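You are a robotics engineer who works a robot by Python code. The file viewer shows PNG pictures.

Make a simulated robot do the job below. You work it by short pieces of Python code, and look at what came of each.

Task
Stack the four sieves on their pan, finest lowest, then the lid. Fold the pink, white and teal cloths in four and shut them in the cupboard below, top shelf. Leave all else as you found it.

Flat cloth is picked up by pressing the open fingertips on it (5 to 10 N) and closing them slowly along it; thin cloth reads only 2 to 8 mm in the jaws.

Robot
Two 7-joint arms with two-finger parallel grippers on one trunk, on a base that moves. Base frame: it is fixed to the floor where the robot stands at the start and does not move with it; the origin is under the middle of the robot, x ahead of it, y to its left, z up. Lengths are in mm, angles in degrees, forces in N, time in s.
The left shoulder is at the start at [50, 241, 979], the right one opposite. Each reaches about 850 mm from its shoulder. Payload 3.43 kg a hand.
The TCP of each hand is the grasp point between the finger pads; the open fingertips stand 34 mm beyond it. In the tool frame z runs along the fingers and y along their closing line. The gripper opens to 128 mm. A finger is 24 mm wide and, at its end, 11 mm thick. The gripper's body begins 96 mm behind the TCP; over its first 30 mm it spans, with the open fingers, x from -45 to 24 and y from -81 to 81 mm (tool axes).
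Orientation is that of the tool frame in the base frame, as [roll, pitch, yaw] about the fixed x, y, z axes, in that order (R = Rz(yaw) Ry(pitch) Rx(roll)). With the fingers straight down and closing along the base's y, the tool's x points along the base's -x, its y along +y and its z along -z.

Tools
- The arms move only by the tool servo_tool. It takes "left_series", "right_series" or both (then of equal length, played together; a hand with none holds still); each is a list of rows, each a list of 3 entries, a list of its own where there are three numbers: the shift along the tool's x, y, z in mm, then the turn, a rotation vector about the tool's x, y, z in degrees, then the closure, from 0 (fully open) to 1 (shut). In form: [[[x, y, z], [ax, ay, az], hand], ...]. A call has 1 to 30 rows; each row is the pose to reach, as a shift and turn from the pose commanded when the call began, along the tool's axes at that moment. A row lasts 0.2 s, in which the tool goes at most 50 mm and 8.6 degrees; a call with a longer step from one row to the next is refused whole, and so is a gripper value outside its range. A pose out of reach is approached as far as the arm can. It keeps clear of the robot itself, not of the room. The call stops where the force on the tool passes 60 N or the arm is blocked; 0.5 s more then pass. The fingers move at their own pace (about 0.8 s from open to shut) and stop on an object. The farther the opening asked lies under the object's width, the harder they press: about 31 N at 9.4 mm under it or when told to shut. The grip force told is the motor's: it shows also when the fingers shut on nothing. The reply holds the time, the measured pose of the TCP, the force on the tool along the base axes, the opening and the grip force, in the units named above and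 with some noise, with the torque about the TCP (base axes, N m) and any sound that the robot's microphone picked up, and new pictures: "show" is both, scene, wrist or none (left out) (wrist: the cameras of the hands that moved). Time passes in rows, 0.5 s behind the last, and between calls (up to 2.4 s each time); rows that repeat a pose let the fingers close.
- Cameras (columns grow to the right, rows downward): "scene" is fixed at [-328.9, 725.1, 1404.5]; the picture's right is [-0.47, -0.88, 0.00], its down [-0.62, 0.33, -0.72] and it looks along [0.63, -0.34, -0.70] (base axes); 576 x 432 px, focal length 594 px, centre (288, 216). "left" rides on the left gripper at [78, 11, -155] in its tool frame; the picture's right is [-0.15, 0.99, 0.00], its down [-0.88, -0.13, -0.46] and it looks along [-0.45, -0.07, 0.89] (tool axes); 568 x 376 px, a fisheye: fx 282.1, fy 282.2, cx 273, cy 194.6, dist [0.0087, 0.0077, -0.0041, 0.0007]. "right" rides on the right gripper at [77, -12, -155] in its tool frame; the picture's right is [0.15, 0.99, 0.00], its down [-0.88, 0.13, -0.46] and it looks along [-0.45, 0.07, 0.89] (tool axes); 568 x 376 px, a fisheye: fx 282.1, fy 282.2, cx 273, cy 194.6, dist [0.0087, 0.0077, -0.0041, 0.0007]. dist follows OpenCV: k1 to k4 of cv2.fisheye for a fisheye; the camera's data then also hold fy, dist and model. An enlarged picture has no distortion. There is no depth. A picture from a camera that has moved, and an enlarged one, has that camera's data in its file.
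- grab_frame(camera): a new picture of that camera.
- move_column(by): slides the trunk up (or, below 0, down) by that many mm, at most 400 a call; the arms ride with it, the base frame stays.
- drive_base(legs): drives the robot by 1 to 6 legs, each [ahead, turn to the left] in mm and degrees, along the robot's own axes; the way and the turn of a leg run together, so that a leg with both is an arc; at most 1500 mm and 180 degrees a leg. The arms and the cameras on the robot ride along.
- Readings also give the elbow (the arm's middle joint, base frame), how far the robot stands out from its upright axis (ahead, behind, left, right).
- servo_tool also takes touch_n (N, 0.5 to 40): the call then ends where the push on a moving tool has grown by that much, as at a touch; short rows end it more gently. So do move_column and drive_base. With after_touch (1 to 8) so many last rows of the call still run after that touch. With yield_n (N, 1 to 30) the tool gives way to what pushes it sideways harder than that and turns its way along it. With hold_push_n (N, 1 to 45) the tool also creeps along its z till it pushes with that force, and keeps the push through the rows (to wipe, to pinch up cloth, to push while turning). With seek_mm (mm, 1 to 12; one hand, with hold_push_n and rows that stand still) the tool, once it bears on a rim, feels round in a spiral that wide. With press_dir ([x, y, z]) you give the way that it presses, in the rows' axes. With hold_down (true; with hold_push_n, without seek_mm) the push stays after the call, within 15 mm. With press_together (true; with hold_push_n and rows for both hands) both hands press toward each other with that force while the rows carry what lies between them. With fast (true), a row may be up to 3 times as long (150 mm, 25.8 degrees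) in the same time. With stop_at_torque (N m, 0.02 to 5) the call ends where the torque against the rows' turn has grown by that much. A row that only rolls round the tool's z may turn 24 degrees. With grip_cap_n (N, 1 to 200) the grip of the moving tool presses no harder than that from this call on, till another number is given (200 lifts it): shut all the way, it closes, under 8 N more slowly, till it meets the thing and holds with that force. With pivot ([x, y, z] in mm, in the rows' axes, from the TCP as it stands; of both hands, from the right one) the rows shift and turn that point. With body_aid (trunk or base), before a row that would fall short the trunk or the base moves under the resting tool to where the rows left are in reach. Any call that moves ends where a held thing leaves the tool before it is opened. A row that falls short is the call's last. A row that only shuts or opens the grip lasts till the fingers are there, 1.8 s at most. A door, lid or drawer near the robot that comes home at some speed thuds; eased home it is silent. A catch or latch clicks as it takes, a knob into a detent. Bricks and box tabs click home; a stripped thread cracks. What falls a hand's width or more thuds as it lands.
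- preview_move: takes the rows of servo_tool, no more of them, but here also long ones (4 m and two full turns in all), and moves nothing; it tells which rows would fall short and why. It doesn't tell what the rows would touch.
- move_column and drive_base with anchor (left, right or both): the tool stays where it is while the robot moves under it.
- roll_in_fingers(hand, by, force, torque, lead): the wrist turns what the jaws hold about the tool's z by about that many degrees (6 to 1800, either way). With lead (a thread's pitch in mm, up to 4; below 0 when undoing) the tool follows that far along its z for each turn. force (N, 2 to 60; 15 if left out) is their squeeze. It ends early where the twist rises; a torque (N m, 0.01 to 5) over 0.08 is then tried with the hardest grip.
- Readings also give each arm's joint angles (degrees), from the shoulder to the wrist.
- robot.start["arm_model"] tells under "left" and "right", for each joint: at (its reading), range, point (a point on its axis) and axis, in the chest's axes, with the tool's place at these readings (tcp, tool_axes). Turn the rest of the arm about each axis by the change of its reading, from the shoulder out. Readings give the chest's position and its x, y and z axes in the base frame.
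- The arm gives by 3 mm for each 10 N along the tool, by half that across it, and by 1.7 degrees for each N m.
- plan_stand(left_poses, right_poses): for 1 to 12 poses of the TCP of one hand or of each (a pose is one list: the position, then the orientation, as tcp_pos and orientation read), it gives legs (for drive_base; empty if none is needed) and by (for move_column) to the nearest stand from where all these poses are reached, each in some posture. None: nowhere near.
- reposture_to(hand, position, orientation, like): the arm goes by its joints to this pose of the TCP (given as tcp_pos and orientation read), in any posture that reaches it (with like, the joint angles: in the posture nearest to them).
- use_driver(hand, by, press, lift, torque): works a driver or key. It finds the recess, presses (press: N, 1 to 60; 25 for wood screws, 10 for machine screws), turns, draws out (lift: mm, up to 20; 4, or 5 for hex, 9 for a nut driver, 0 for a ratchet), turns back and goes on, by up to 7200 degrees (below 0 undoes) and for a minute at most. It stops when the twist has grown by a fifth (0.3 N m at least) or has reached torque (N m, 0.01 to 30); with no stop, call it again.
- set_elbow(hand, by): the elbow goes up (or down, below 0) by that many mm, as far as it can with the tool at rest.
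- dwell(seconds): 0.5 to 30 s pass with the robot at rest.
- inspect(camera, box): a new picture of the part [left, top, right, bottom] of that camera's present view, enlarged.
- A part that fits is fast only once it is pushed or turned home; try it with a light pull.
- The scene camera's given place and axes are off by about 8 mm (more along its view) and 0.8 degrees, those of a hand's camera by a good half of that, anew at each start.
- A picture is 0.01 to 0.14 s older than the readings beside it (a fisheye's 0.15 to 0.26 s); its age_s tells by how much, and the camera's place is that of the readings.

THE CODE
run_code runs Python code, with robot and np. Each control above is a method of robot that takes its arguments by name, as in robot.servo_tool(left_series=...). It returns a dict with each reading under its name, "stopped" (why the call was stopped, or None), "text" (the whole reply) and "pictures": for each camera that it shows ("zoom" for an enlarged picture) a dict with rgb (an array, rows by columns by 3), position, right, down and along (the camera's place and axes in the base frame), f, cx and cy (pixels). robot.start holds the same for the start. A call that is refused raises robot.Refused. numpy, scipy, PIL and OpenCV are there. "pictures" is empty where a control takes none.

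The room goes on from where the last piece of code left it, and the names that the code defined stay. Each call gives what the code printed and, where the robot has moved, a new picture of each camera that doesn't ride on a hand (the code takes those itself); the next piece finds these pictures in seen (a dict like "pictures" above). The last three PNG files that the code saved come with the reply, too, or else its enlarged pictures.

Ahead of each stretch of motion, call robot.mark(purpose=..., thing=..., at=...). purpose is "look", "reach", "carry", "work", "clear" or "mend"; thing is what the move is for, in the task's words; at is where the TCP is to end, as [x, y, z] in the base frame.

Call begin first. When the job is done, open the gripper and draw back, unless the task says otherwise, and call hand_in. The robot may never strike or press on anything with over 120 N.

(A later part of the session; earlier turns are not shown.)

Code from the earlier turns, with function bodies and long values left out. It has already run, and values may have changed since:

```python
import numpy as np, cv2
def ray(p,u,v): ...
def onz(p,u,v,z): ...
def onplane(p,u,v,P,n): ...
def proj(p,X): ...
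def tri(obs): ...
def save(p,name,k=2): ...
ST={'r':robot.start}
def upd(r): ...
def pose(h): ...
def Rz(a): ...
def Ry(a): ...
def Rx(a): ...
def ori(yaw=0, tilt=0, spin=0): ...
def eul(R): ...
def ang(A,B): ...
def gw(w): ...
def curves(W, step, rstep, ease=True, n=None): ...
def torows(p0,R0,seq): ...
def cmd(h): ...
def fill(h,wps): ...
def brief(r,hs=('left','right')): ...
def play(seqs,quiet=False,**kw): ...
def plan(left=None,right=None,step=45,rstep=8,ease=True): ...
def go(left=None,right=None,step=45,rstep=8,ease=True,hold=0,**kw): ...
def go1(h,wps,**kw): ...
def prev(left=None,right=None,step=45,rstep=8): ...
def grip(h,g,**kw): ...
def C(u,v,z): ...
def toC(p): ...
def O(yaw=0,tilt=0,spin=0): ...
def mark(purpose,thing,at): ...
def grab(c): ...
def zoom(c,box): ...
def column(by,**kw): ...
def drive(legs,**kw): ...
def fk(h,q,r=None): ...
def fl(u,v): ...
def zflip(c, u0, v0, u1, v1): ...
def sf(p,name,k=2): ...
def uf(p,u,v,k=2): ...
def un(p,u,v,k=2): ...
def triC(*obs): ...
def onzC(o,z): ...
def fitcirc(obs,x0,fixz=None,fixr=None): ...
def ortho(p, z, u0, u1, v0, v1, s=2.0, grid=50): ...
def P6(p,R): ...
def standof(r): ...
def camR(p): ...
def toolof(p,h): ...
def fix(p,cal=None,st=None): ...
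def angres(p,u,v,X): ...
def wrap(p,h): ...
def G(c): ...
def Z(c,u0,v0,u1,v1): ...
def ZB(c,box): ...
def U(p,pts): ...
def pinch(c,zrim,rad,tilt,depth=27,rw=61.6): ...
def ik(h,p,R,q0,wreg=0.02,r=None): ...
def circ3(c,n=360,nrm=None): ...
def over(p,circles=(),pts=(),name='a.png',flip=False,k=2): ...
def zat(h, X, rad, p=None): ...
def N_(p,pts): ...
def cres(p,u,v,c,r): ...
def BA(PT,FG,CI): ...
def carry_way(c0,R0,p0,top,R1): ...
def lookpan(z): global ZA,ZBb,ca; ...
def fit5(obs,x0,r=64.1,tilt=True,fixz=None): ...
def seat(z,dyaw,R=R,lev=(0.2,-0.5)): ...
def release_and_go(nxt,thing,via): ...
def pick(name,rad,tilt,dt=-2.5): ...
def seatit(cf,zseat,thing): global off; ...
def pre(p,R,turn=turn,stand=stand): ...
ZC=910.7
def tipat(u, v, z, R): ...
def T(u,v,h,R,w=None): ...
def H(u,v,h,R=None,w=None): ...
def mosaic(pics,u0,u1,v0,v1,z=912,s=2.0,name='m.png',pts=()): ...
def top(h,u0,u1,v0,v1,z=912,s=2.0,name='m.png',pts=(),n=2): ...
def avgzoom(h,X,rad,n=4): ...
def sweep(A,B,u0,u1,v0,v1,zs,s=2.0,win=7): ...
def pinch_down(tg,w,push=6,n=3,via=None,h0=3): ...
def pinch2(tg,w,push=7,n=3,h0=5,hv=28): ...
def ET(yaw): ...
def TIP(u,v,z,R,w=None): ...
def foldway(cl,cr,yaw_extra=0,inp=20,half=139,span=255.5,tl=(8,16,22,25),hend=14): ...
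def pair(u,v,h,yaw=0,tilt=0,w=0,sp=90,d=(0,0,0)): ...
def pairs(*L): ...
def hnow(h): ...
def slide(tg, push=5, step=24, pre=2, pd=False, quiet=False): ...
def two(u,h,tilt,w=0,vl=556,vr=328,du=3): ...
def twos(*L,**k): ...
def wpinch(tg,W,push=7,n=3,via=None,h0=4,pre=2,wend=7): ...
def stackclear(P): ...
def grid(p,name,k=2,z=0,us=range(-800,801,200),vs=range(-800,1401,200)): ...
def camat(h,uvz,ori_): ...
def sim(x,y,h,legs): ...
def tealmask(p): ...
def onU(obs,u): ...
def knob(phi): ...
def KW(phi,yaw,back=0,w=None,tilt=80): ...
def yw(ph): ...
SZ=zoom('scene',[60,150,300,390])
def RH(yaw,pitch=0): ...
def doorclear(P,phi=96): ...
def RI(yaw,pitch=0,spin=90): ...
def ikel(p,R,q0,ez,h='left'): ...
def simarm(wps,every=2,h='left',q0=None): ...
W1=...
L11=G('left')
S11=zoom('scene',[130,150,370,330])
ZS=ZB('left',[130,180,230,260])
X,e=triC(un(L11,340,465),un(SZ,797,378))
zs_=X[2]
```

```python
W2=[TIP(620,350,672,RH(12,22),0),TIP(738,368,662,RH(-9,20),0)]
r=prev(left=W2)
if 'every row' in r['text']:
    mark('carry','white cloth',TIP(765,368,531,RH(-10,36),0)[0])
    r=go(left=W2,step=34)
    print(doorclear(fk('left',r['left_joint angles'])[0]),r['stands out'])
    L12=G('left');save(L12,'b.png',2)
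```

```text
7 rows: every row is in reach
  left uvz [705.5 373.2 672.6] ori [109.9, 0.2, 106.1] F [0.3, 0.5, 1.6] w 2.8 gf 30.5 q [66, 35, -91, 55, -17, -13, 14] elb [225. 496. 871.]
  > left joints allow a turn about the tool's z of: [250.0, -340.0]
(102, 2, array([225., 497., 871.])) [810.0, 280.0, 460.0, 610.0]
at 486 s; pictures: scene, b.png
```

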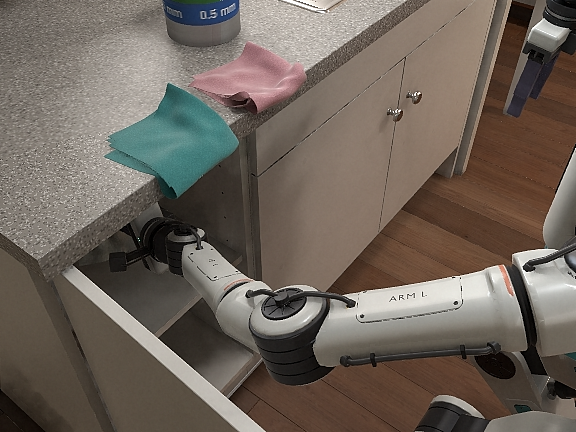

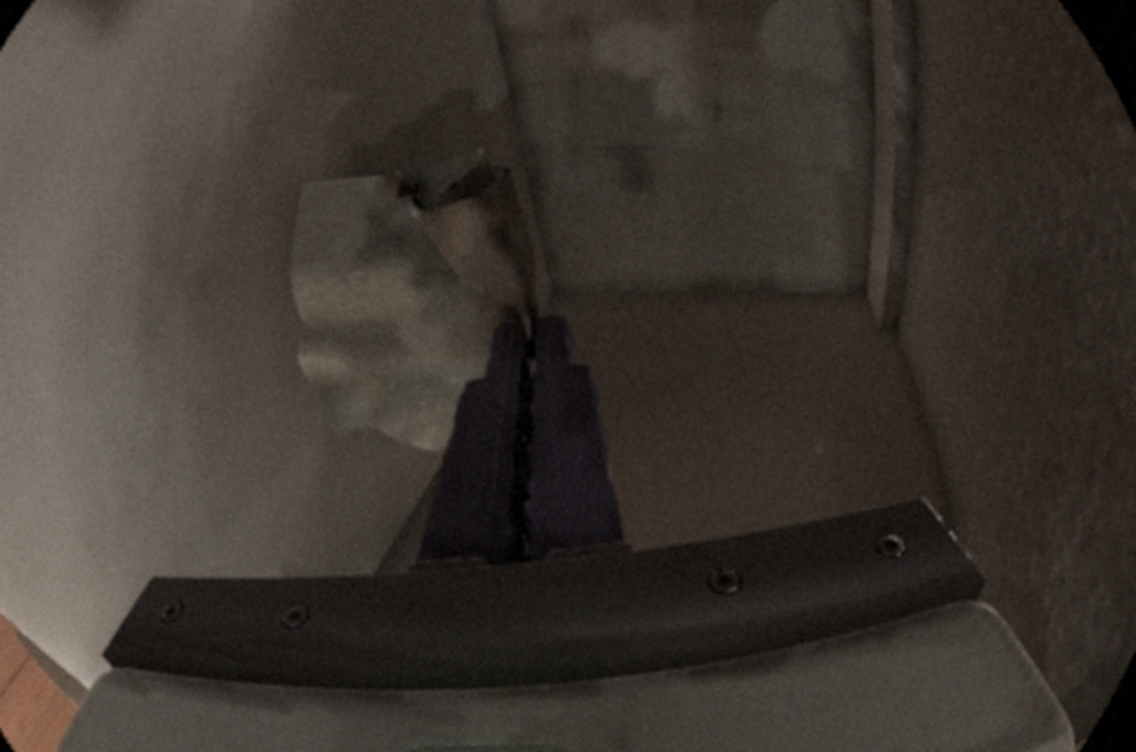

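```python
import inspect
print(hnow('left'), toC(pose('left')[0]))
print({k:v for k,v in ST['r'].items() if k not in ('pictures','text')})
p=grab('scene'); save(p,'s.png',2)
p=G('left'); save(p,'l.png',2)
```

```text
(np.float64(737.101348634899), np.float64(368.2130888601226), np.float64(-249.6728342011479)) [705.5 373.2 672.6]
{'stopped': None, 'time': 485.7, 'left_tcp_pos': [481.7, 636.4, 672.6], 'left_orientation': [109.9, 0.2, 106.1], 'left_wrist_force': [0.3, 0.5, 1.6], 'left_moment': [-0.23, 0.39, -0.22], 'left_gripper_width': 2.8, 'left_finger_force': 30.5, 'left_joint angles': [66.6, 35.2, -91.0, 55.2, -17.4, -13.2, 14.8], 'left_elbow': [-6.0, 545.0, 871.0], 'right_tcp_pos': [300.7, -113.0, 807.0], 'right_orientation': [-179.9, -5.6, 21.3], 'right_wrist_force': [4.5, -3.0, 1.9], 'right_moment': [0.55, 0.85, -0.01], 'right_gripper_width': 69.8, 'right_finger_force': 0.1, 'right_joint angles': [86.6, 85.2, -70.5, 138.2, -82.6, 97.8, 56.0], 'right_elbow': [200.0, -405.0, 981.0], "left joints allow a turn about the tool's z of": [250.0, -340.0], 'trunk travel left (down, up)': [-148.0, 253.0], 'robot x, y, heading': [-110.4, 62.6, 23.8], 'stands out': [810.0, 280.0, 460.0, 610.0], 'chest position': [-110.0, 57.4, 977.0], 'chest axes': [[0.9135, 0.4069, 0.0001], [-0.4069, 0.9135, 0.0], [-0.0001, 0.0, 1.0]]}
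at 486 s; pictures: s.png, l.png
```

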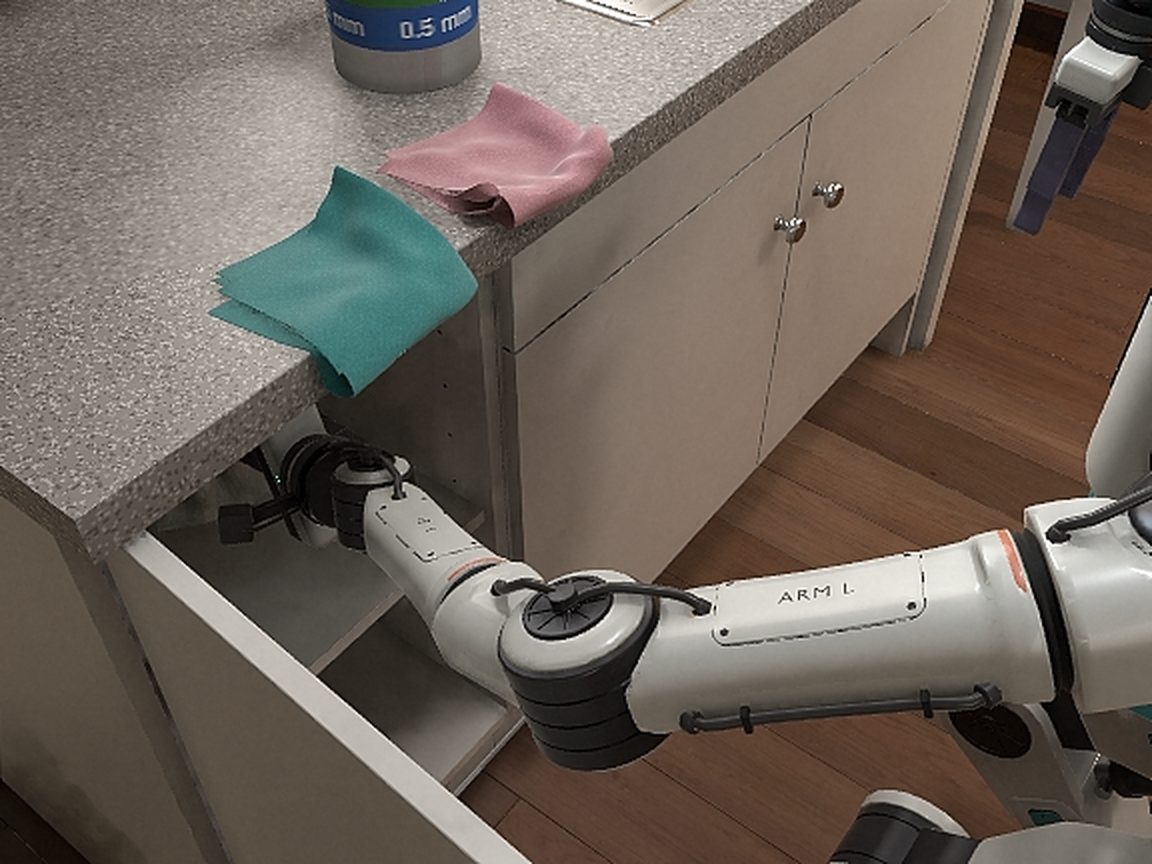

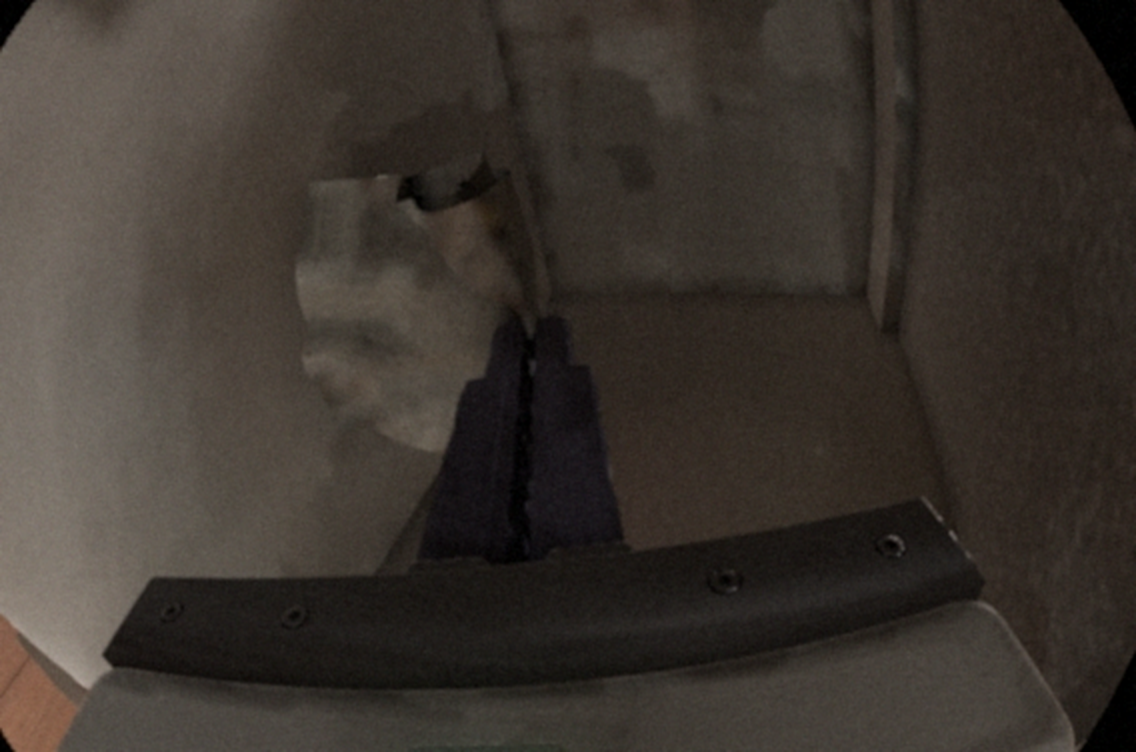

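```python
q0=np.array(ST['r']['left_joint angles'])
P,_=fk('left',q0)
for x in P: print(toC(x).round())
for d in (100,135):
    print('drive',d)
    for name,pt in [('teal',(467,885)),('slab',(495,871)),('rail',(552,848))]:
        best=1e9
        for i in range(2,len(P)-1):
            for t in np.linspace(0,1,30):
                x=toC(P[i]+(P[i+1]-P[i])*t)+[d,0,0]
                dd=np.hypot(x[0]-pt[0],x[2]-pt[1])
                if dd<best: best=dd;bx=x
        print(name,round(best),bx.round())
```

```text
[-22. 274. 977.]
[-21. 339. 977.]
[ 49. 391. 947.]
[225. 497. 871.]
[313. 481. 832.]
[486. 408. 753.]
[537. 400. 734.]
[706. 374. 673.]
drive 100
teal 71 [437. 471. 821.]
slab 70 [467. 459. 807.]
rail 72 [521. 436. 783.]
drive 135
teal 56 [445. 482. 833.]
slab 55 [472. 471. 821.]
rail 58 [526. 449. 797.]
at 486 s; pictures: none, as the robot has not moved
```

```python
def edgeclear(P,d=0):
    out=[]
    for name,pt in [('teal',(467,885)),('slab',(495,871)),('rail',(552,848))]:
        best=1e9
        for i in range(2,len(P)-1):
            for t in np.linspace(0,1,20):
                x=toC(P[i]+(P[i+1]-P[i])*t)+[d,0,0]
                best=min(best,np.hypot(x[0]-pt[0],x[2]-pt[1]))
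        out.append(round(best))
    return out
def sim2(wps,d=0,every=1,q0=None):
    h='left';q0=np.array(ST['r'][h+'_joint angles']) if q0 is None else q0
    sh=C(d,0,0)-C(0,0,0)
    for i,(p_,R_,g_) in enumerate(plan(left=[(w[0]-sh,w[1],w[2]) for w in wps])[h]):
        q0,e=ik(h,p_,R_,q0)
        if i%every==0:
            P,_=fk(h,q0);print(q0.round(),round(e,1),'elb',toC(P[3]+sh).round(),'tip',toC(p_+sh+34*R_[:,2]).round(),doorclear([x+sh for x in P])[:2],edgeclear(P,d))
    return q0
wl=[TIP(868,366,648,RH(-10,22),0),TIP(855,366,622,RH(-10,25),0),TIP(812,366,577,RH(-10,31),0),TIP(775,366,542,RH(-10,36),0)]
sim2(wl,105)
sh=C(105,0,0)-C(0,0,0)
r=prev(left=[(w[0]-sh,w[1],w[2]) for w in wl]);print(r['text'][:400])
```

```text
[ 68.  29. -92.  43. -17.  -6.  15.] 0.0 elb [346. 466. 870.] tip [865. 366. 654.] (116, 4) [62, 60, 62]
[ 68.  28. -99.  41. -12.  -5.  16.] 0.0 elb [348. 461. 869.] tip [850. 366. 615.] (119, 3) [67, 67, 74]
[  70.   31. -108.   49.   -6.   -9.   16.] 0.0 elb [343. 477. 878.] tip [819. 366. 584.] (109, 2) [70, 74, 86]
[  72.   33. -114.   55.   -1.  -12.   16.] 0.0 elb [340. 488. 884.] tip [787. 366. 553.] (100, 2) [75, 82, 100]
[  72.   33. -116.   57.    1.  -13.   16.] 0.0 elb [339. 490. 885.] tip [775. 366. 542.] (98, 3) [77, 85, 105]
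5 rows: every row is in reach
every row is in reach
at 486 s; pictures: scene
```

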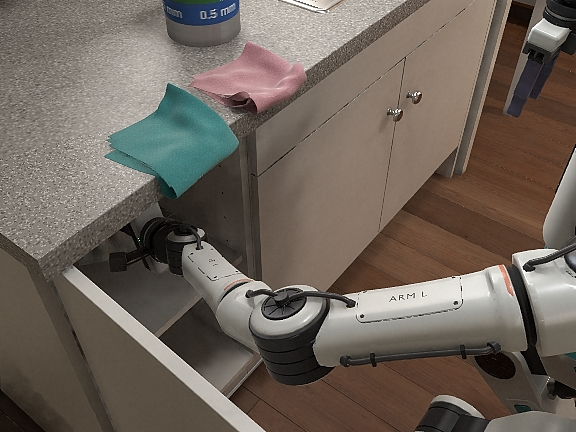

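```python
mark('carry','white cloth',C(811,371,672))
r=drive([[105,0]])
print(hnow('left'),toC(cmd('left')[0]),toC(pose('left')[0]))
P,_=fk('left',np.array(ST['r']['left_joint angles']));print(edgeclear(P),doorclear(P))
p=G('left'); save(p,'l.png',2)
p=grab('scene'); save(p,'s.png',2)
```

```text
left uvz [810.4 370.1 672.1] ori [109.9, 0.2, 106.0] F [0.5, 0.1, -0.3] w 2.8 gf 31.2 q [66, 35, -90, 55, -17, -13, 14] elb [330. 494. 871.]
  right uvz [ 328.4 -231.8  806.9] ori [-179.9, -5.5, 21.2] F [4.1, -1.6, 1.5] w 69.8 gf 0.2 q [86, 85, -70, 138, -82, 97, 56] elb [ 113. -453.  981.]
[-16.9, 99.8, 23.8] [26.9 97.6  0. ] [810.0, 280.0, 460.0, 610.0]
(np.float64(841.9993269153872), np.float64(365.0293541129571), np.float64(-250.1728342011479)) [810.4 370.1 672.1] [810.4 370.1 672.1]
[69, 68, 71] (94, 2, array([330., 494., 871.]))
at 489 s; pictures: scene, l.png, s.png
```

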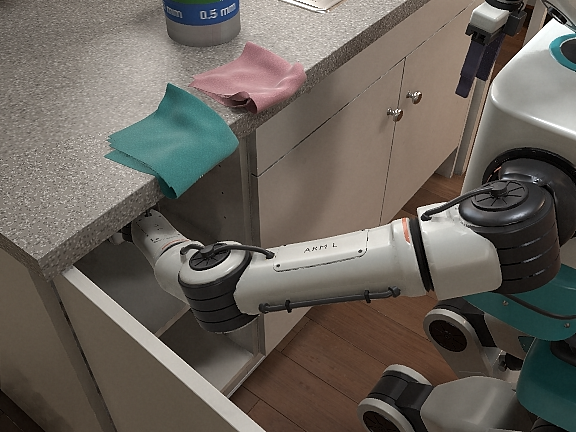

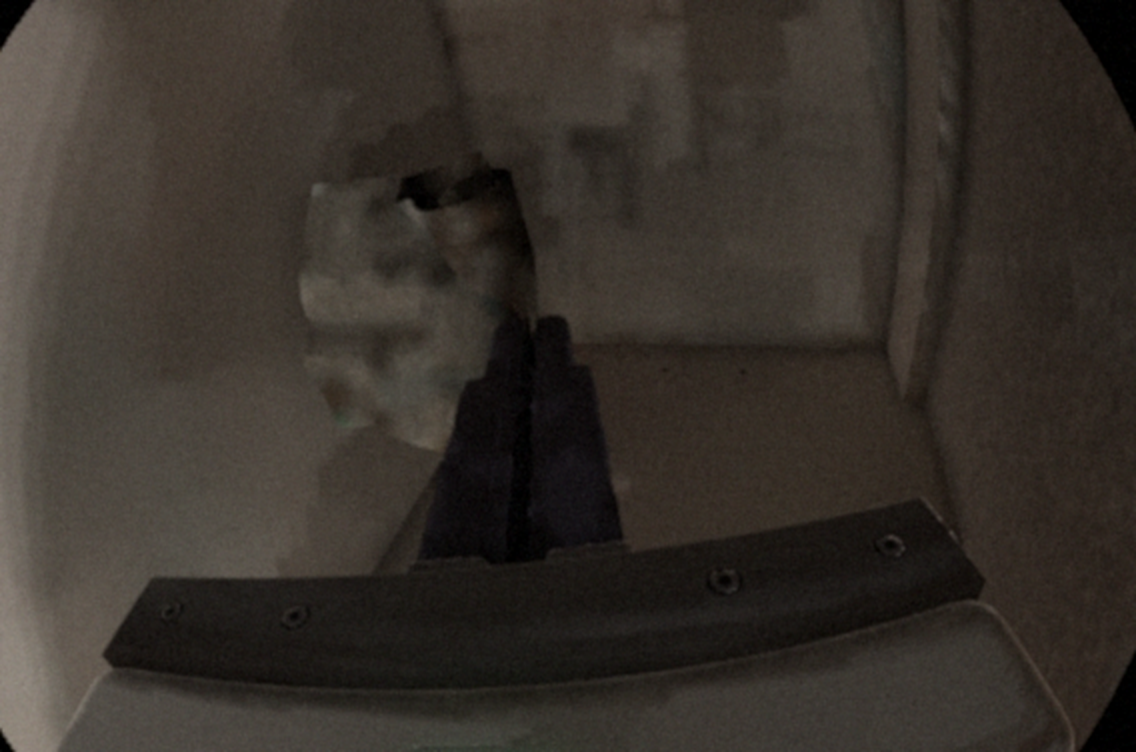

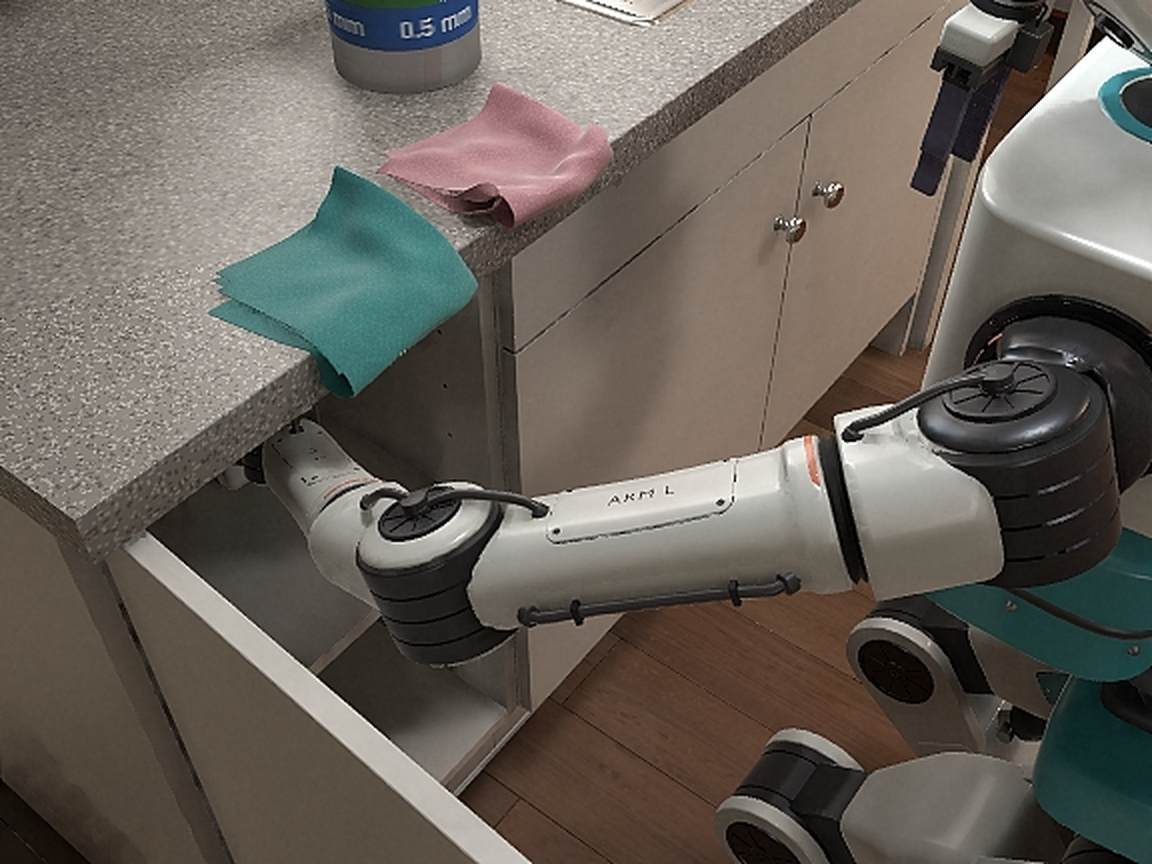

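```python
mark('carry','white cloth',TIP(815,366,580,RH(-10,31),0)[0])
r=go(left=[TIP(868,366,646,RH(-10,22),0),TIP(854,366,622,RH(-10,25),0),TIP(815,366,580,RH(-10,31),0)],step=18)
P,_=fk('left',np.array(ST['r']['left_joint angles']));print(edgeclear(P),doorclear(P))
def bright(p,name,k=2,g=2.2):
    from PIL import Image
    a=np.clip(p['rgb'].astype(float)*g,0,255).astype(np.uint8)
    Image.fromarray(a).resize((a.shape[1]*k,a.shape[0]*k),Image.BICUBIC).save(name)
p=G('left'); print(p.keys()); bright(p,'l.png')
```

```text
left uvz [786.6 371.6 597.5] ori [120.9, 0.1, 105.3] F [0.9, 0.8, -1.0] w 2.8 gf 30.5 q [70, 31, -109, 49, -4, -9, 16] elb [344. 476. 881.]
  > left joints allow a turn about the tool's z of: [250.0, -360.0]
[68, 72, 86] (110, 3, array([363., 475., 869.]))
dict_keys(['position', 'right', 'down', 'along', 'f', 'cx', 'cy', 'fy', 'dist', 'model', 'age_s', 'rgb', 'h', 'st', 'raw'])
at 491 s; pictures: scene, l.png
```

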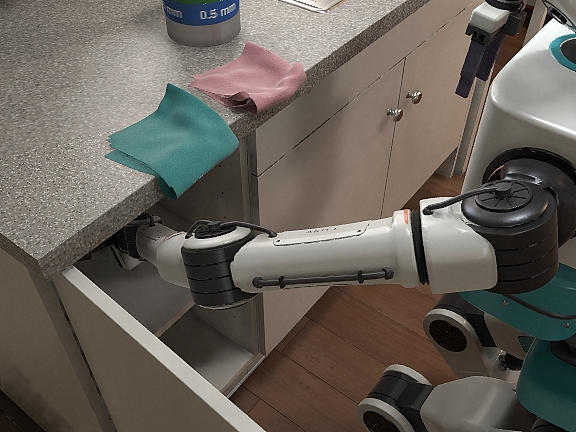

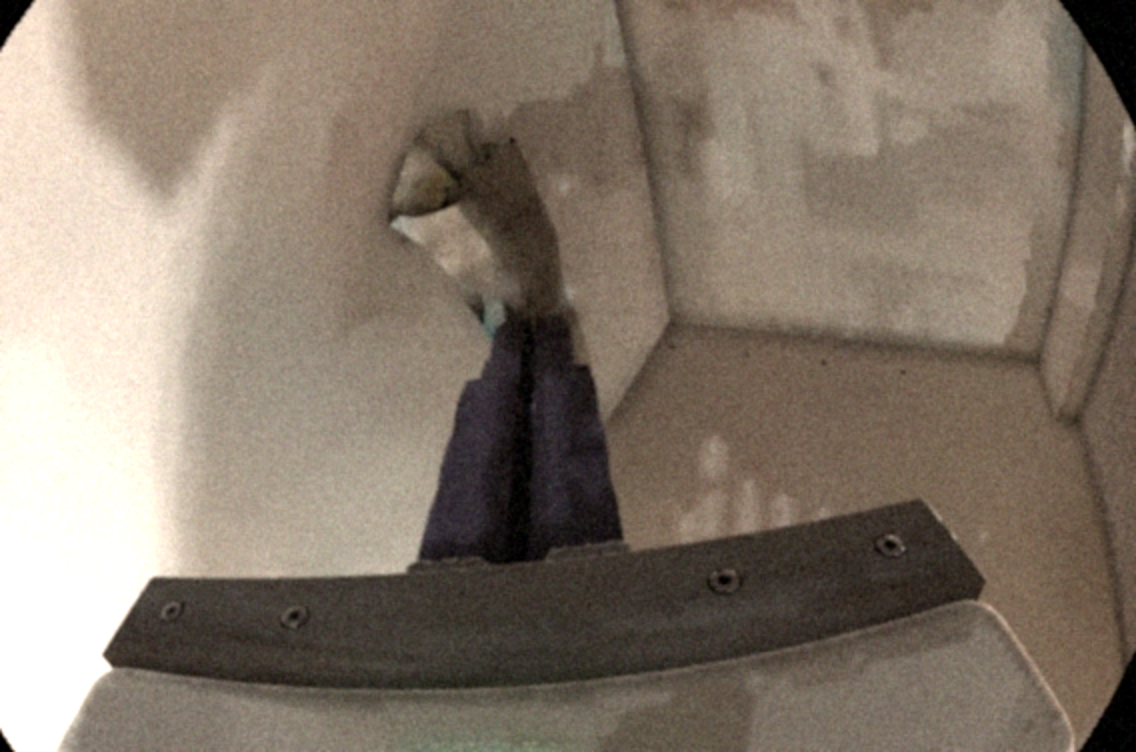

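```python
r=robot.inspect(camera='left',box=[150,30,330,210]);z=r['pictures']['zoom']
bright(z,'z.png',1,2.6)
for px in [(392,222),(405,150),(512,140),(470,305)]:
    print(px,onzC(p,px[0]/2,px[1]/2,517) if False else '')
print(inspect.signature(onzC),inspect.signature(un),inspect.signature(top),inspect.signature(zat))
```

```text
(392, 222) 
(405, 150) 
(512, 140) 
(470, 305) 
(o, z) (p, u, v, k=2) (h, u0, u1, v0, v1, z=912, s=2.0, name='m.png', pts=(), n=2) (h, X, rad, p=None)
at 491 s; pictures: z.png
```

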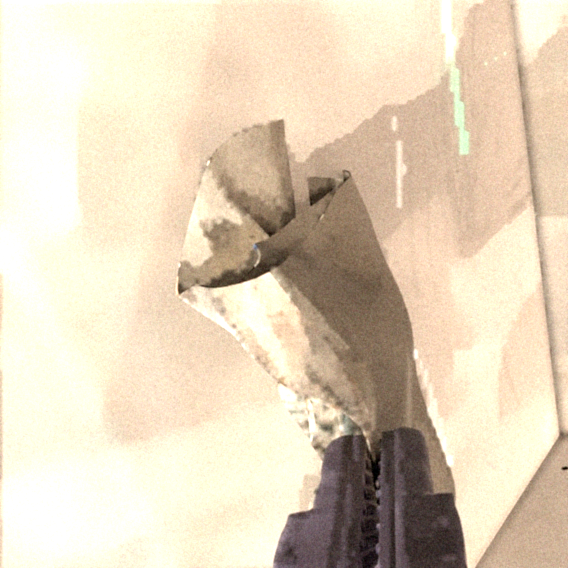

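```python
mark('carry','white cloth',TIP(756,366,533,RH(-10,36),0)[0])
r=go(left=[TIP(778,366,549,RH(-10,35),0),TIP(756,366,533,RH(-10,36),0)],step=14,touch_n=7)
print(r['stopped'],hnow('left')[0:2],hnow('left')[2]+ZC)
r=robot.inspect(camera='left',box=[150,20,350,220]);z=r['pictures']['zoom']
bright(z,'z.png',1,1.6)
p=G('left');bright(p,'l.png',2,1.8)
```

```text
left uvz [729.2 370.8 553.9] ori [125.6, 0.1, 105.2] F [-0.7, 0.5, 2.9] w 2.8 gf 30.6 q [69, 36, -112, 62, -3, -16, 16] elb [326. 503. 877.]
  > left joints allow a turn about the tool's z of: [240.0, -330.0]
None (np.float64(756.4472117597513), np.float64(366.01979495937275)) 534.10784915986
at 494 s; pictures: scene, z.png, l.png
```

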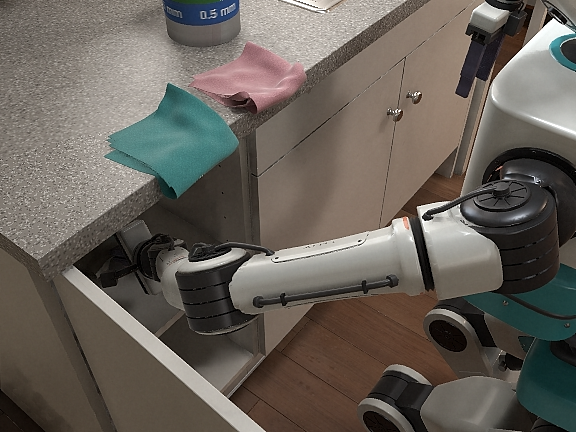

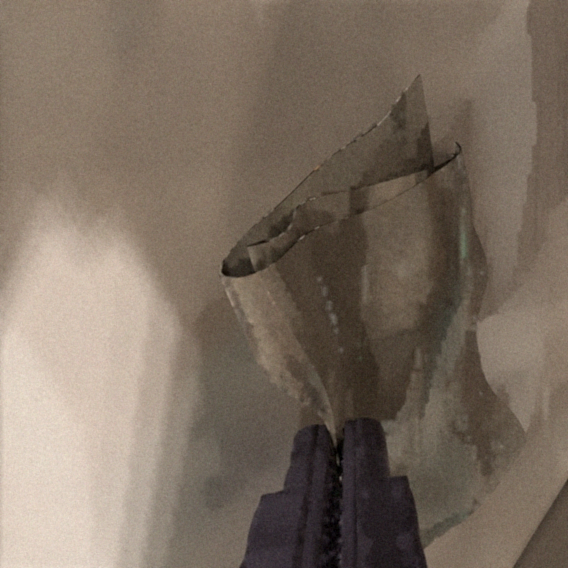

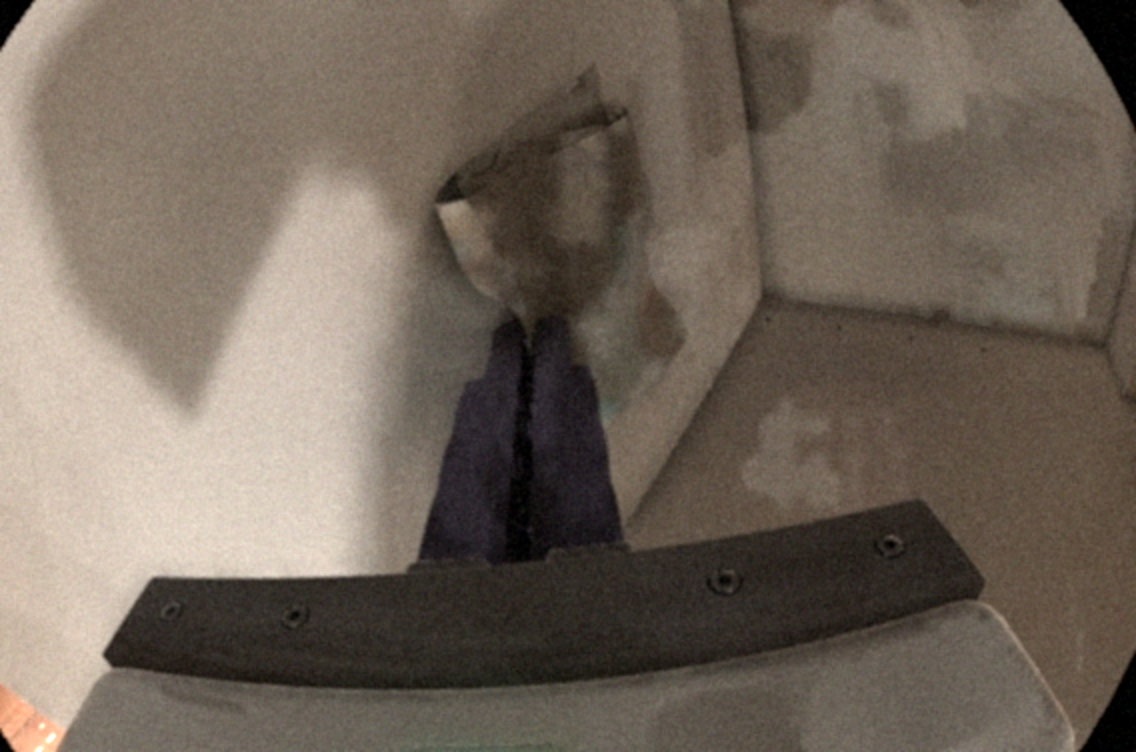

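```python
def release(u,v,z,yaw,p=36,w=24,back=48):
    R=RH(yaw,p);up=R[:,1]*np.sign(R[2,1]);upc=toC(up)-toC(np.zeros(3));zc=toC(R[:,2])-toC(np.zeros(3))
    a=np.array([u,v,z])+upc*w/2
    h=np.array([np.cos(np.radians(yaw)),np.sin(np.radians(yaw)),0])
    b=a-h*back+[0,0,6]
    return [TIP(*a,R,w),TIP(*(a-h*3),R,w),TIP(*b,R,w)]
wl=release(756,366,533,-10)+[TIP(690,378,600,RH(-6,36),24)]
sim2(wl,0)
```

```text
[  72.   38. -115.   66.   -1.  -17.   15.] 0.0 elb [326. 510. 889.] tip [752. 367. 543.] (81, 2) [86, 95, 117]
[  72.   46. -114.   78.   -4.  -23.   15.] 0.0 elb [303. 542. 898.] tip [712. 374. 550.] (56, 3) [102, 112, 137]
[  78.   51. -117.   90.    2.  -31.   12.] 0.0 elb [292. 561. 923.] tip [693. 378. 586.] (53, 3) [92, 102, 127]
[  80.   52. -118.   93.    5.  -33.   10.] 0.0 elb [290. 565. 932.] tip [690. 378. 600.] (56, 3) [85, 95, 119]
at 494 s; pictures: none, as the robot has not moved
```

```python
wl=release(756,366,533,-10)[:2]
mark('clear','white cloth',wl[1][0]-(C(105,0,0)-C(0,0,0)))
r=go(left=wl,step=8,hold=1)
p=G('left');bright(p,'l0.png',2,1.8)
r=drive([[-105,0]])
p=G('left');bright(p,'l.png',2,1.8)
r=robot.inspect(camera='left',box=[190,60,370,240]);z=r['pictures']['zoom']
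bright(z,'z.png',1,1.6)
```

```text
left uvz [733.4 369.9 562.6] ori [126.1, 0.0, 105.0] F [1.1, -0.4, 3.1] w 24.5 gf 0.0 q [71, 36, -115, 62, 0, -15, 14] elb [331. 502. 888.]
  > left joints allow a turn about the tool's z of: [240.0, -320.0]
  left uvz [628.5 371.5 562.7] ori [126.0, 0.0, 105.0] F [0.6, -0.3, 1.0] w 24.5 gf 0.1 q [71, 36, -115, 62, 0, -15, 14] elb [226. 504. 887.]
  right uvz [ 223.4 -230.2  807. ] ori [-179.9, -5.6, 21.2] F [4.0, -1.4, 2.6] w 69.8 gf 0.1 q [86, 85, -70, 138, -82, 97, 56] elb [   8. -452.  981.]
[-110.9, 55.6, 23.6] [-77.   97.3   0. ] [740.0, 280.0, 480.0, 610.0]
at 497 s; pictures: scene, l0.png, l.png, z.png
```

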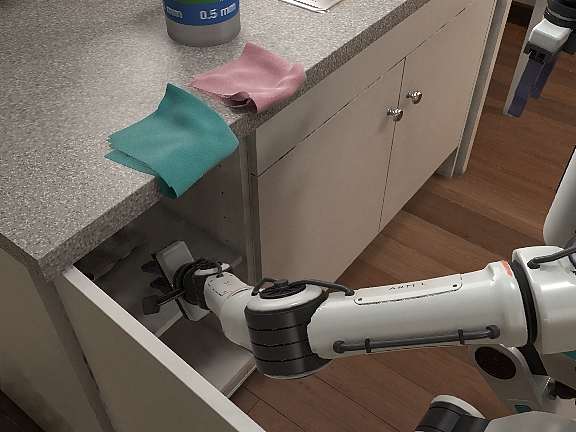

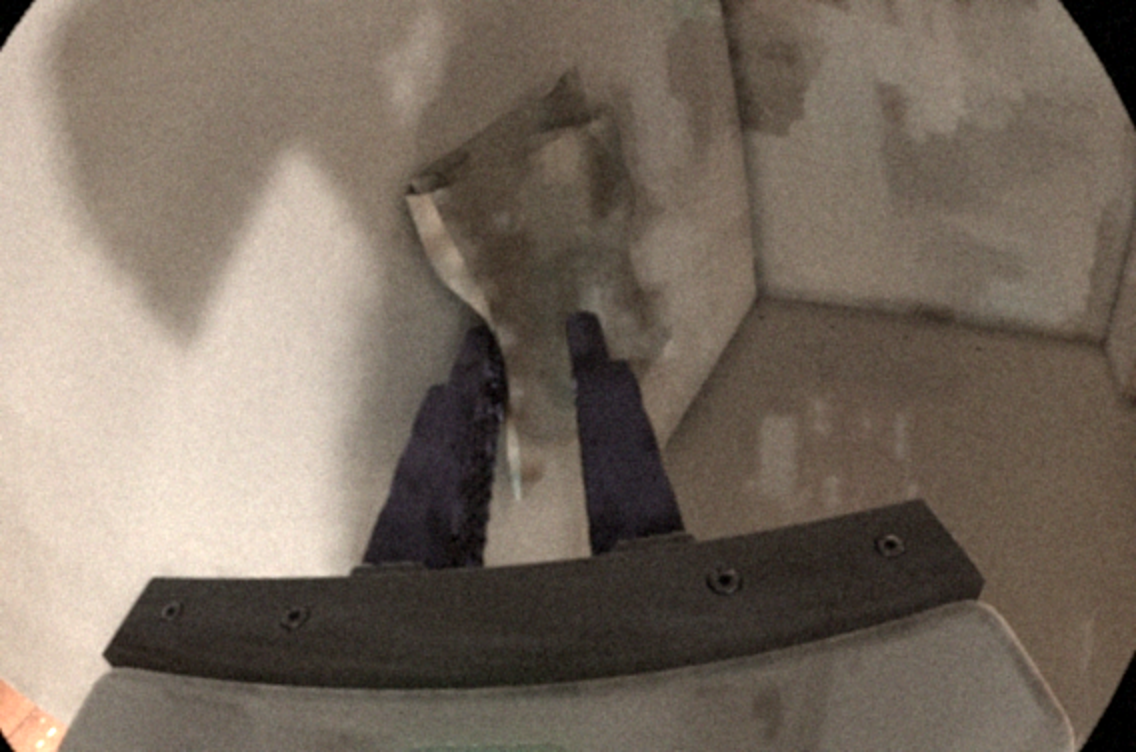

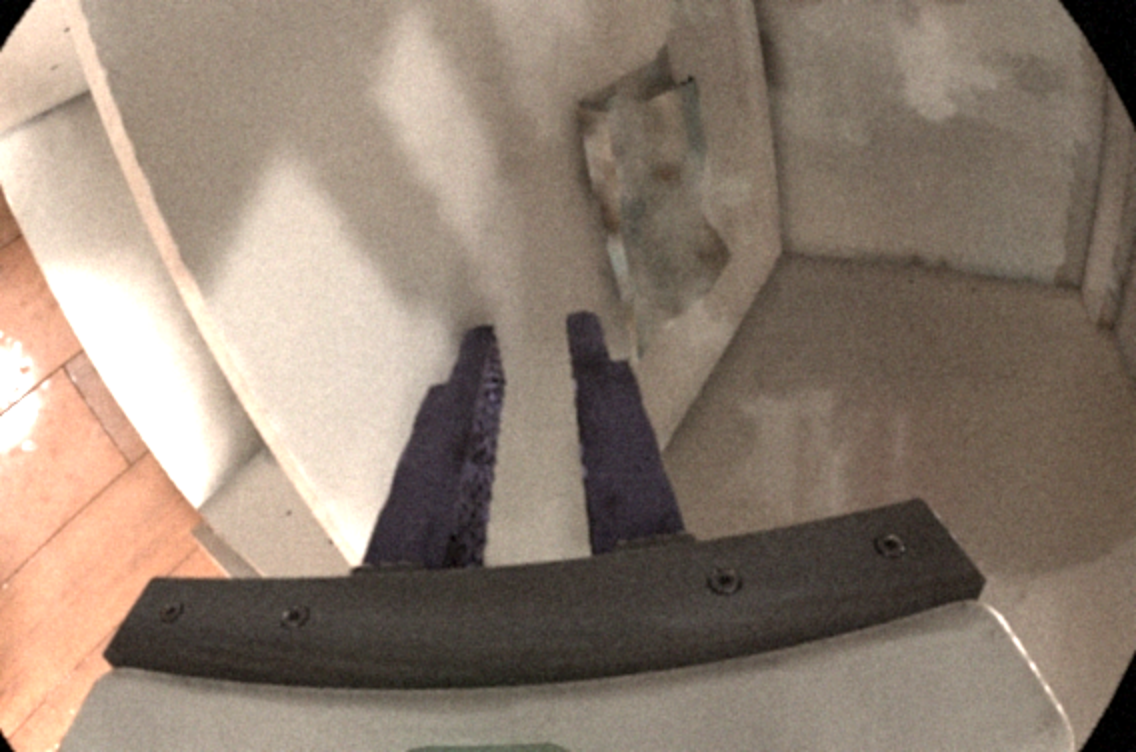

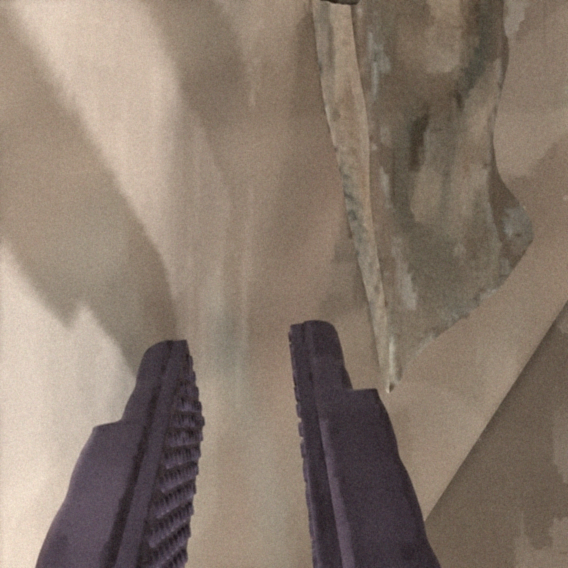

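```python
wl=[TIP(625,352,645,RH(10,28),40),TIP(515,285,685,RH(20,24),54),TIP(452,175,745,RH(2,30),54),TIP(418,175,860,RH(-8,28),54),TIP(430,192,912,RH(-10,2),54)]
sim2(wl,0,2)
print(prev(left=wl)['text'][:300])
top('left',700,950,260,480,z=522,s=3,name='m.png')
```

```text
[  74.   38. -116.   69.    3.  -23.   14.] 0.0 elb [226. 511. 900.] tip [654. 366. 567.] (93, 3) [144, 153, 173]
[  79.   40. -113.   88.    6.  -53.   17.] 0.0 elb [226. 518. 921.] tip [630. 355. 638.] (95, 2) [133, 138, 145]
[  78.   38. -112.  103.    6.  -78.   22.] 0.0 elb [233. 508. 918.] tip [566. 322. 668.] (102, 3) [150, 150, 155]
[  77.   31. -110.  113.    7.  -96.   24.] 0.0 elb [249. 476. 909.] tip [506. 270. 691.] (126, 2) [158, 157, 162]
[  80.   26. -107.  122.   13.  -99.   20.] 0.0 elb [262. 454. 923.] tip [466. 197. 722.] (150, 2) [144, 145, 159]
[  88.   31. -101.  134.   22.  -97.   13.] 0.0 elb [258. 474. 964.] tip [437. 174. 792.] (153, 3) [97, 108, 150]
[ 95.  36. -92. 141.  29. -96.   6.] 3.8 elb [244. 499. 999.] tip [419. 175. 867.] (160, 3) [76, 105, 165]
[  79.   34.  -87.  141.    2. -102.   -3.] 20.7 elb [245. 492. 929.] tip [425. 183. 902.] (120, 3) [65, 96, 157]
[ 53.  37. -74. 141. -24. -90. -17.] 20.3 elb [193. 508. 828.] tip [430. 192. 912.] (95, 3) [61, 93, 154]
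17 rows: left hand would fall short: row 15, 16, 17 (row 15: joint 4 at its end (1 is at the shoulder); short by 13.0 mm and 8.0 degrees; the last pose is in reach with the trunk moved by 50.0 mm; with body_aid the robot looks for a place from which the rows are in reach)
left hand would fall short: row 15, 16, 17 (row 15: joint 4 at its end (1 is at the shoulder); short by 13.0 mm and 8.0 degrees; the last pose is in reach with the trunk moved by 50.0 mm; with body_aid the robot looks for a place from which the rows are in reach)
at 497 s; pictures: scene, m.png
```

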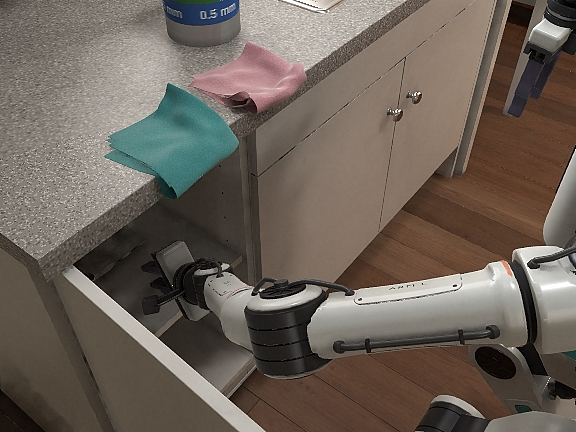

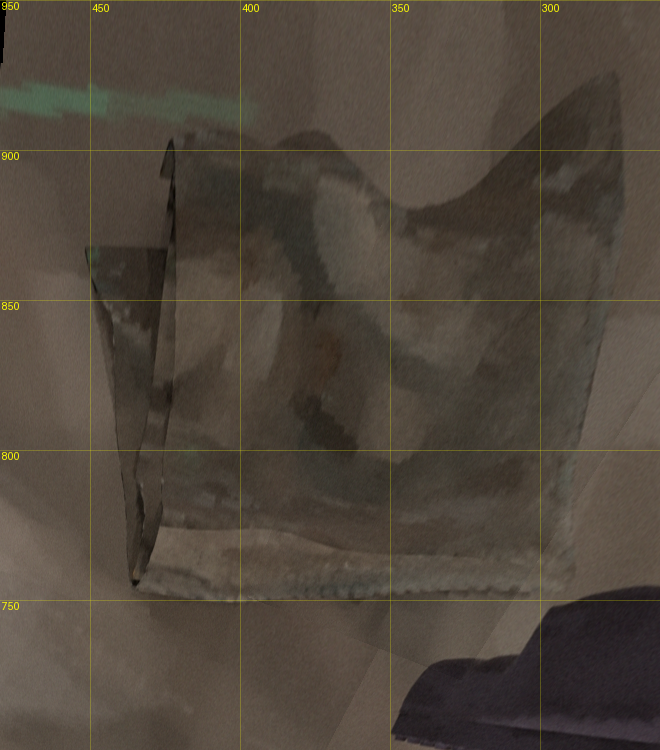

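```python
mark('reach','pink cloth',TIP(489,185,912,RH(0,0),54)[0])
r=go(left=[TIP(628,352,660,RH(10,30),44)],step=40)
top('left',700,950,260,480,z=524,s=3,name='m.png')
p=G('left');bright(p,'l.png',2,1.8)
```

```text
left uvz [599.3 346.5 677.3] ori [120.1, 0.0, 124.9] F [-2.8, 0.3, 0.8] w 43.7 gf 0.0 q [83, 39, -114, 90, 12, -56, 15] elb [231. 516. 939.]
  > left joints allow a turn about the tool's z of: [210.0, -260.0]
at 500 s; pictures: scene, m.png, l.png
```

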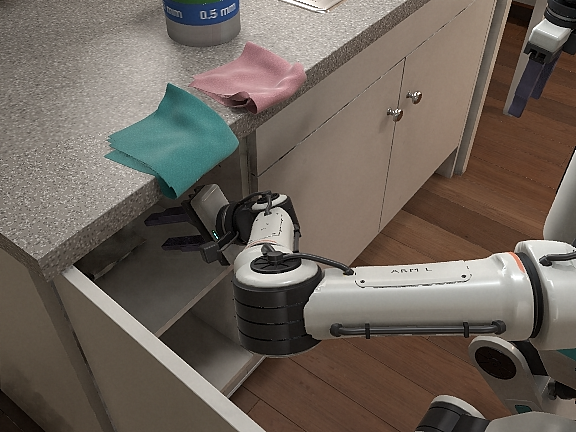

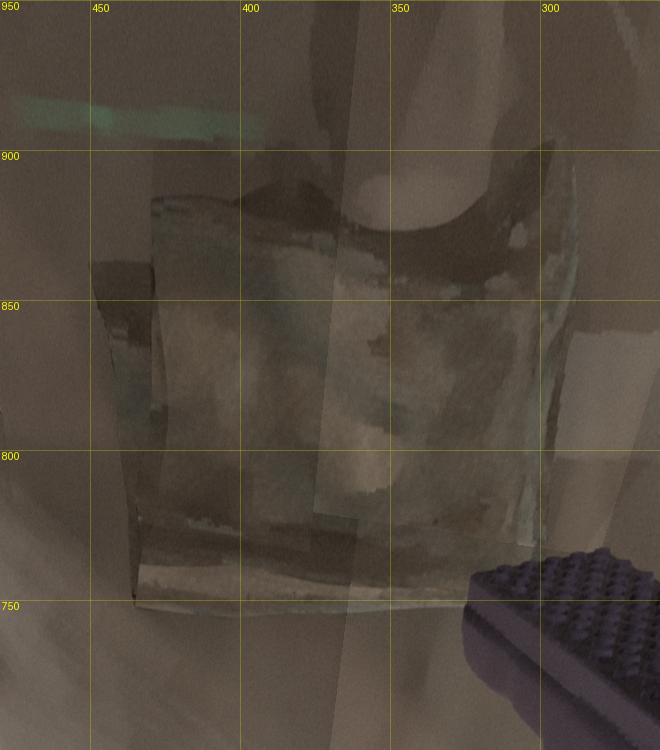

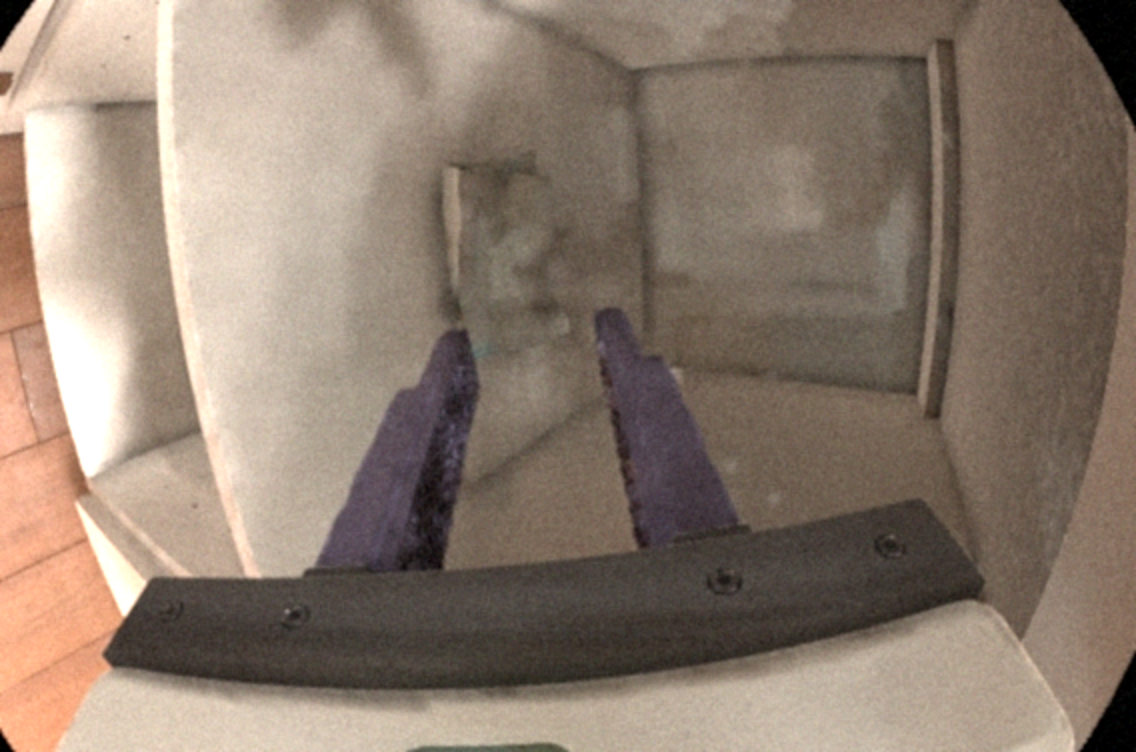

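```python
wl=[TIP(515,285,690,RH(20,24),54),TIP(452,185,745,RH(6,28),54),TIP(422,180,850,RH(2,22),54),TIP(430,183,910,RH(2,2),54)]
sim2(wl,0,1)
print(prev(left=wl)['text'][:300])
z=zoom('scene',[170,20,320,130]);
```

```text
[  83.   40. -114.   96.   11.  -63.   18.] 0.0 elb [230. 517. 936.] tip [607. 344. 662.] (104, 2) [124, 126, 134]
[  82.   38. -114.  103.    9.  -74.   22.] 0.0 elb [233. 512. 931.] tip [571. 326. 670.] (105, 2) [141, 142, 149]
[  80.   35. -113.  109.    8.  -87.   25.] 0.0 elb [241. 496. 924.] tip [537. 305. 680.] (114, 2) [152, 152, 157]
[  80.   30. -112.  113.    9.  -96.   27.] 0.0 elb [252. 474. 918.] tip [509. 277. 693.] (131, 3) [155, 155, 159]
[  80.   28. -111.  117.   11.  -99.   25.] 0.0 elb [258. 463. 922.] tip [488. 242. 706.] (142, 2) [152, 152, 159]
[  82.   25. -109.  121.   13. -101.   23.] 0.0 elb [265. 449. 929.] tip [468. 207. 722.] (157, 3) [145, 145, 159]
[  85.   25. -107.  127.   17. -102.   21.] 0.0 elb [268. 447. 944.] tip [450. 184. 751.] (164, 2) [127, 129, 155]
[  88.   25. -104.  132.   19. -106.   19.] 0.0 elb [269. 448. 962.] tip [435. 181. 791.] (172, 3) [101, 111, 153]
[  92.   26. -100.  136.   22. -109.   18.] 0.0 elb [268. 451. 982.] tip [424. 180. 832.] (181, 3) [84, 105, 159]
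[  95.   26. -101.  139.   19. -111.   17.] 0.0 elb [268. 450. 996.] tip [423. 180. 867.] (190, 2) [77, 105, 164]
[ 105.   22. -112.  139.   19. -112.   28.] 0.0 elb [ 266.  431. 1048.] tip [425. 181. 892.] (240, 3) [76, 107, 168]
[ 114.   16. -121.  139.   20. -112.   39.] 0.0 elb [ 260.  404. 1091.] tip [428. 182. 905.] (286, 2) [76, 107, 169]
[ 118.   13. -126.  139.   20. -112.   44.] 0.0 elb [ 255.  386. 1110.] tip [430. 183. 910.] (299, 2) [76, 107, 168]
13 rows: every row is in reach
every row is in reach
at 500 s; pictures: scene, 1163_zoom.png
```

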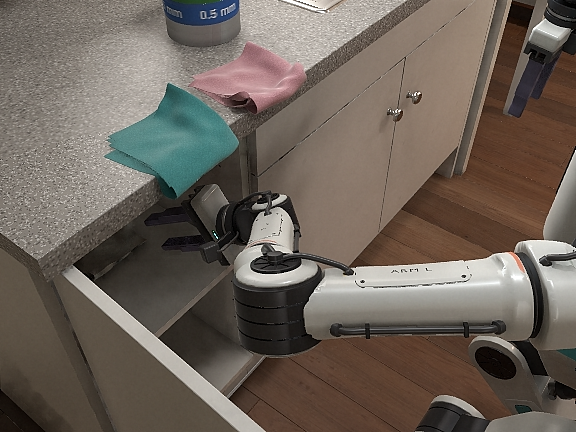

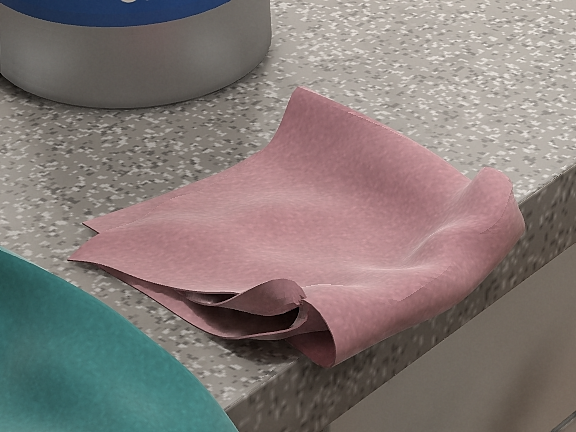

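```python
r=go(left=wl,step=42)
p=G('left');save(p,'l.png',2)
z=zoom('scene',[170,20,370,170]);
zat('left',(470,185,912),110)
```

```text
left uvz [396.6 181.9 911.5] ori [91.9, 0.0, 117.0] F [0.0, 2.5, -0.5] w 53.9 gf 0.0 q [107, 19, -118, 138, 10, -115, 31] elb [ 267.  418. 1057.]
  > left joints allow a turn about the tool's z of: [150.0, -140.0]
at 503 s; pictures: scene, l.png
```

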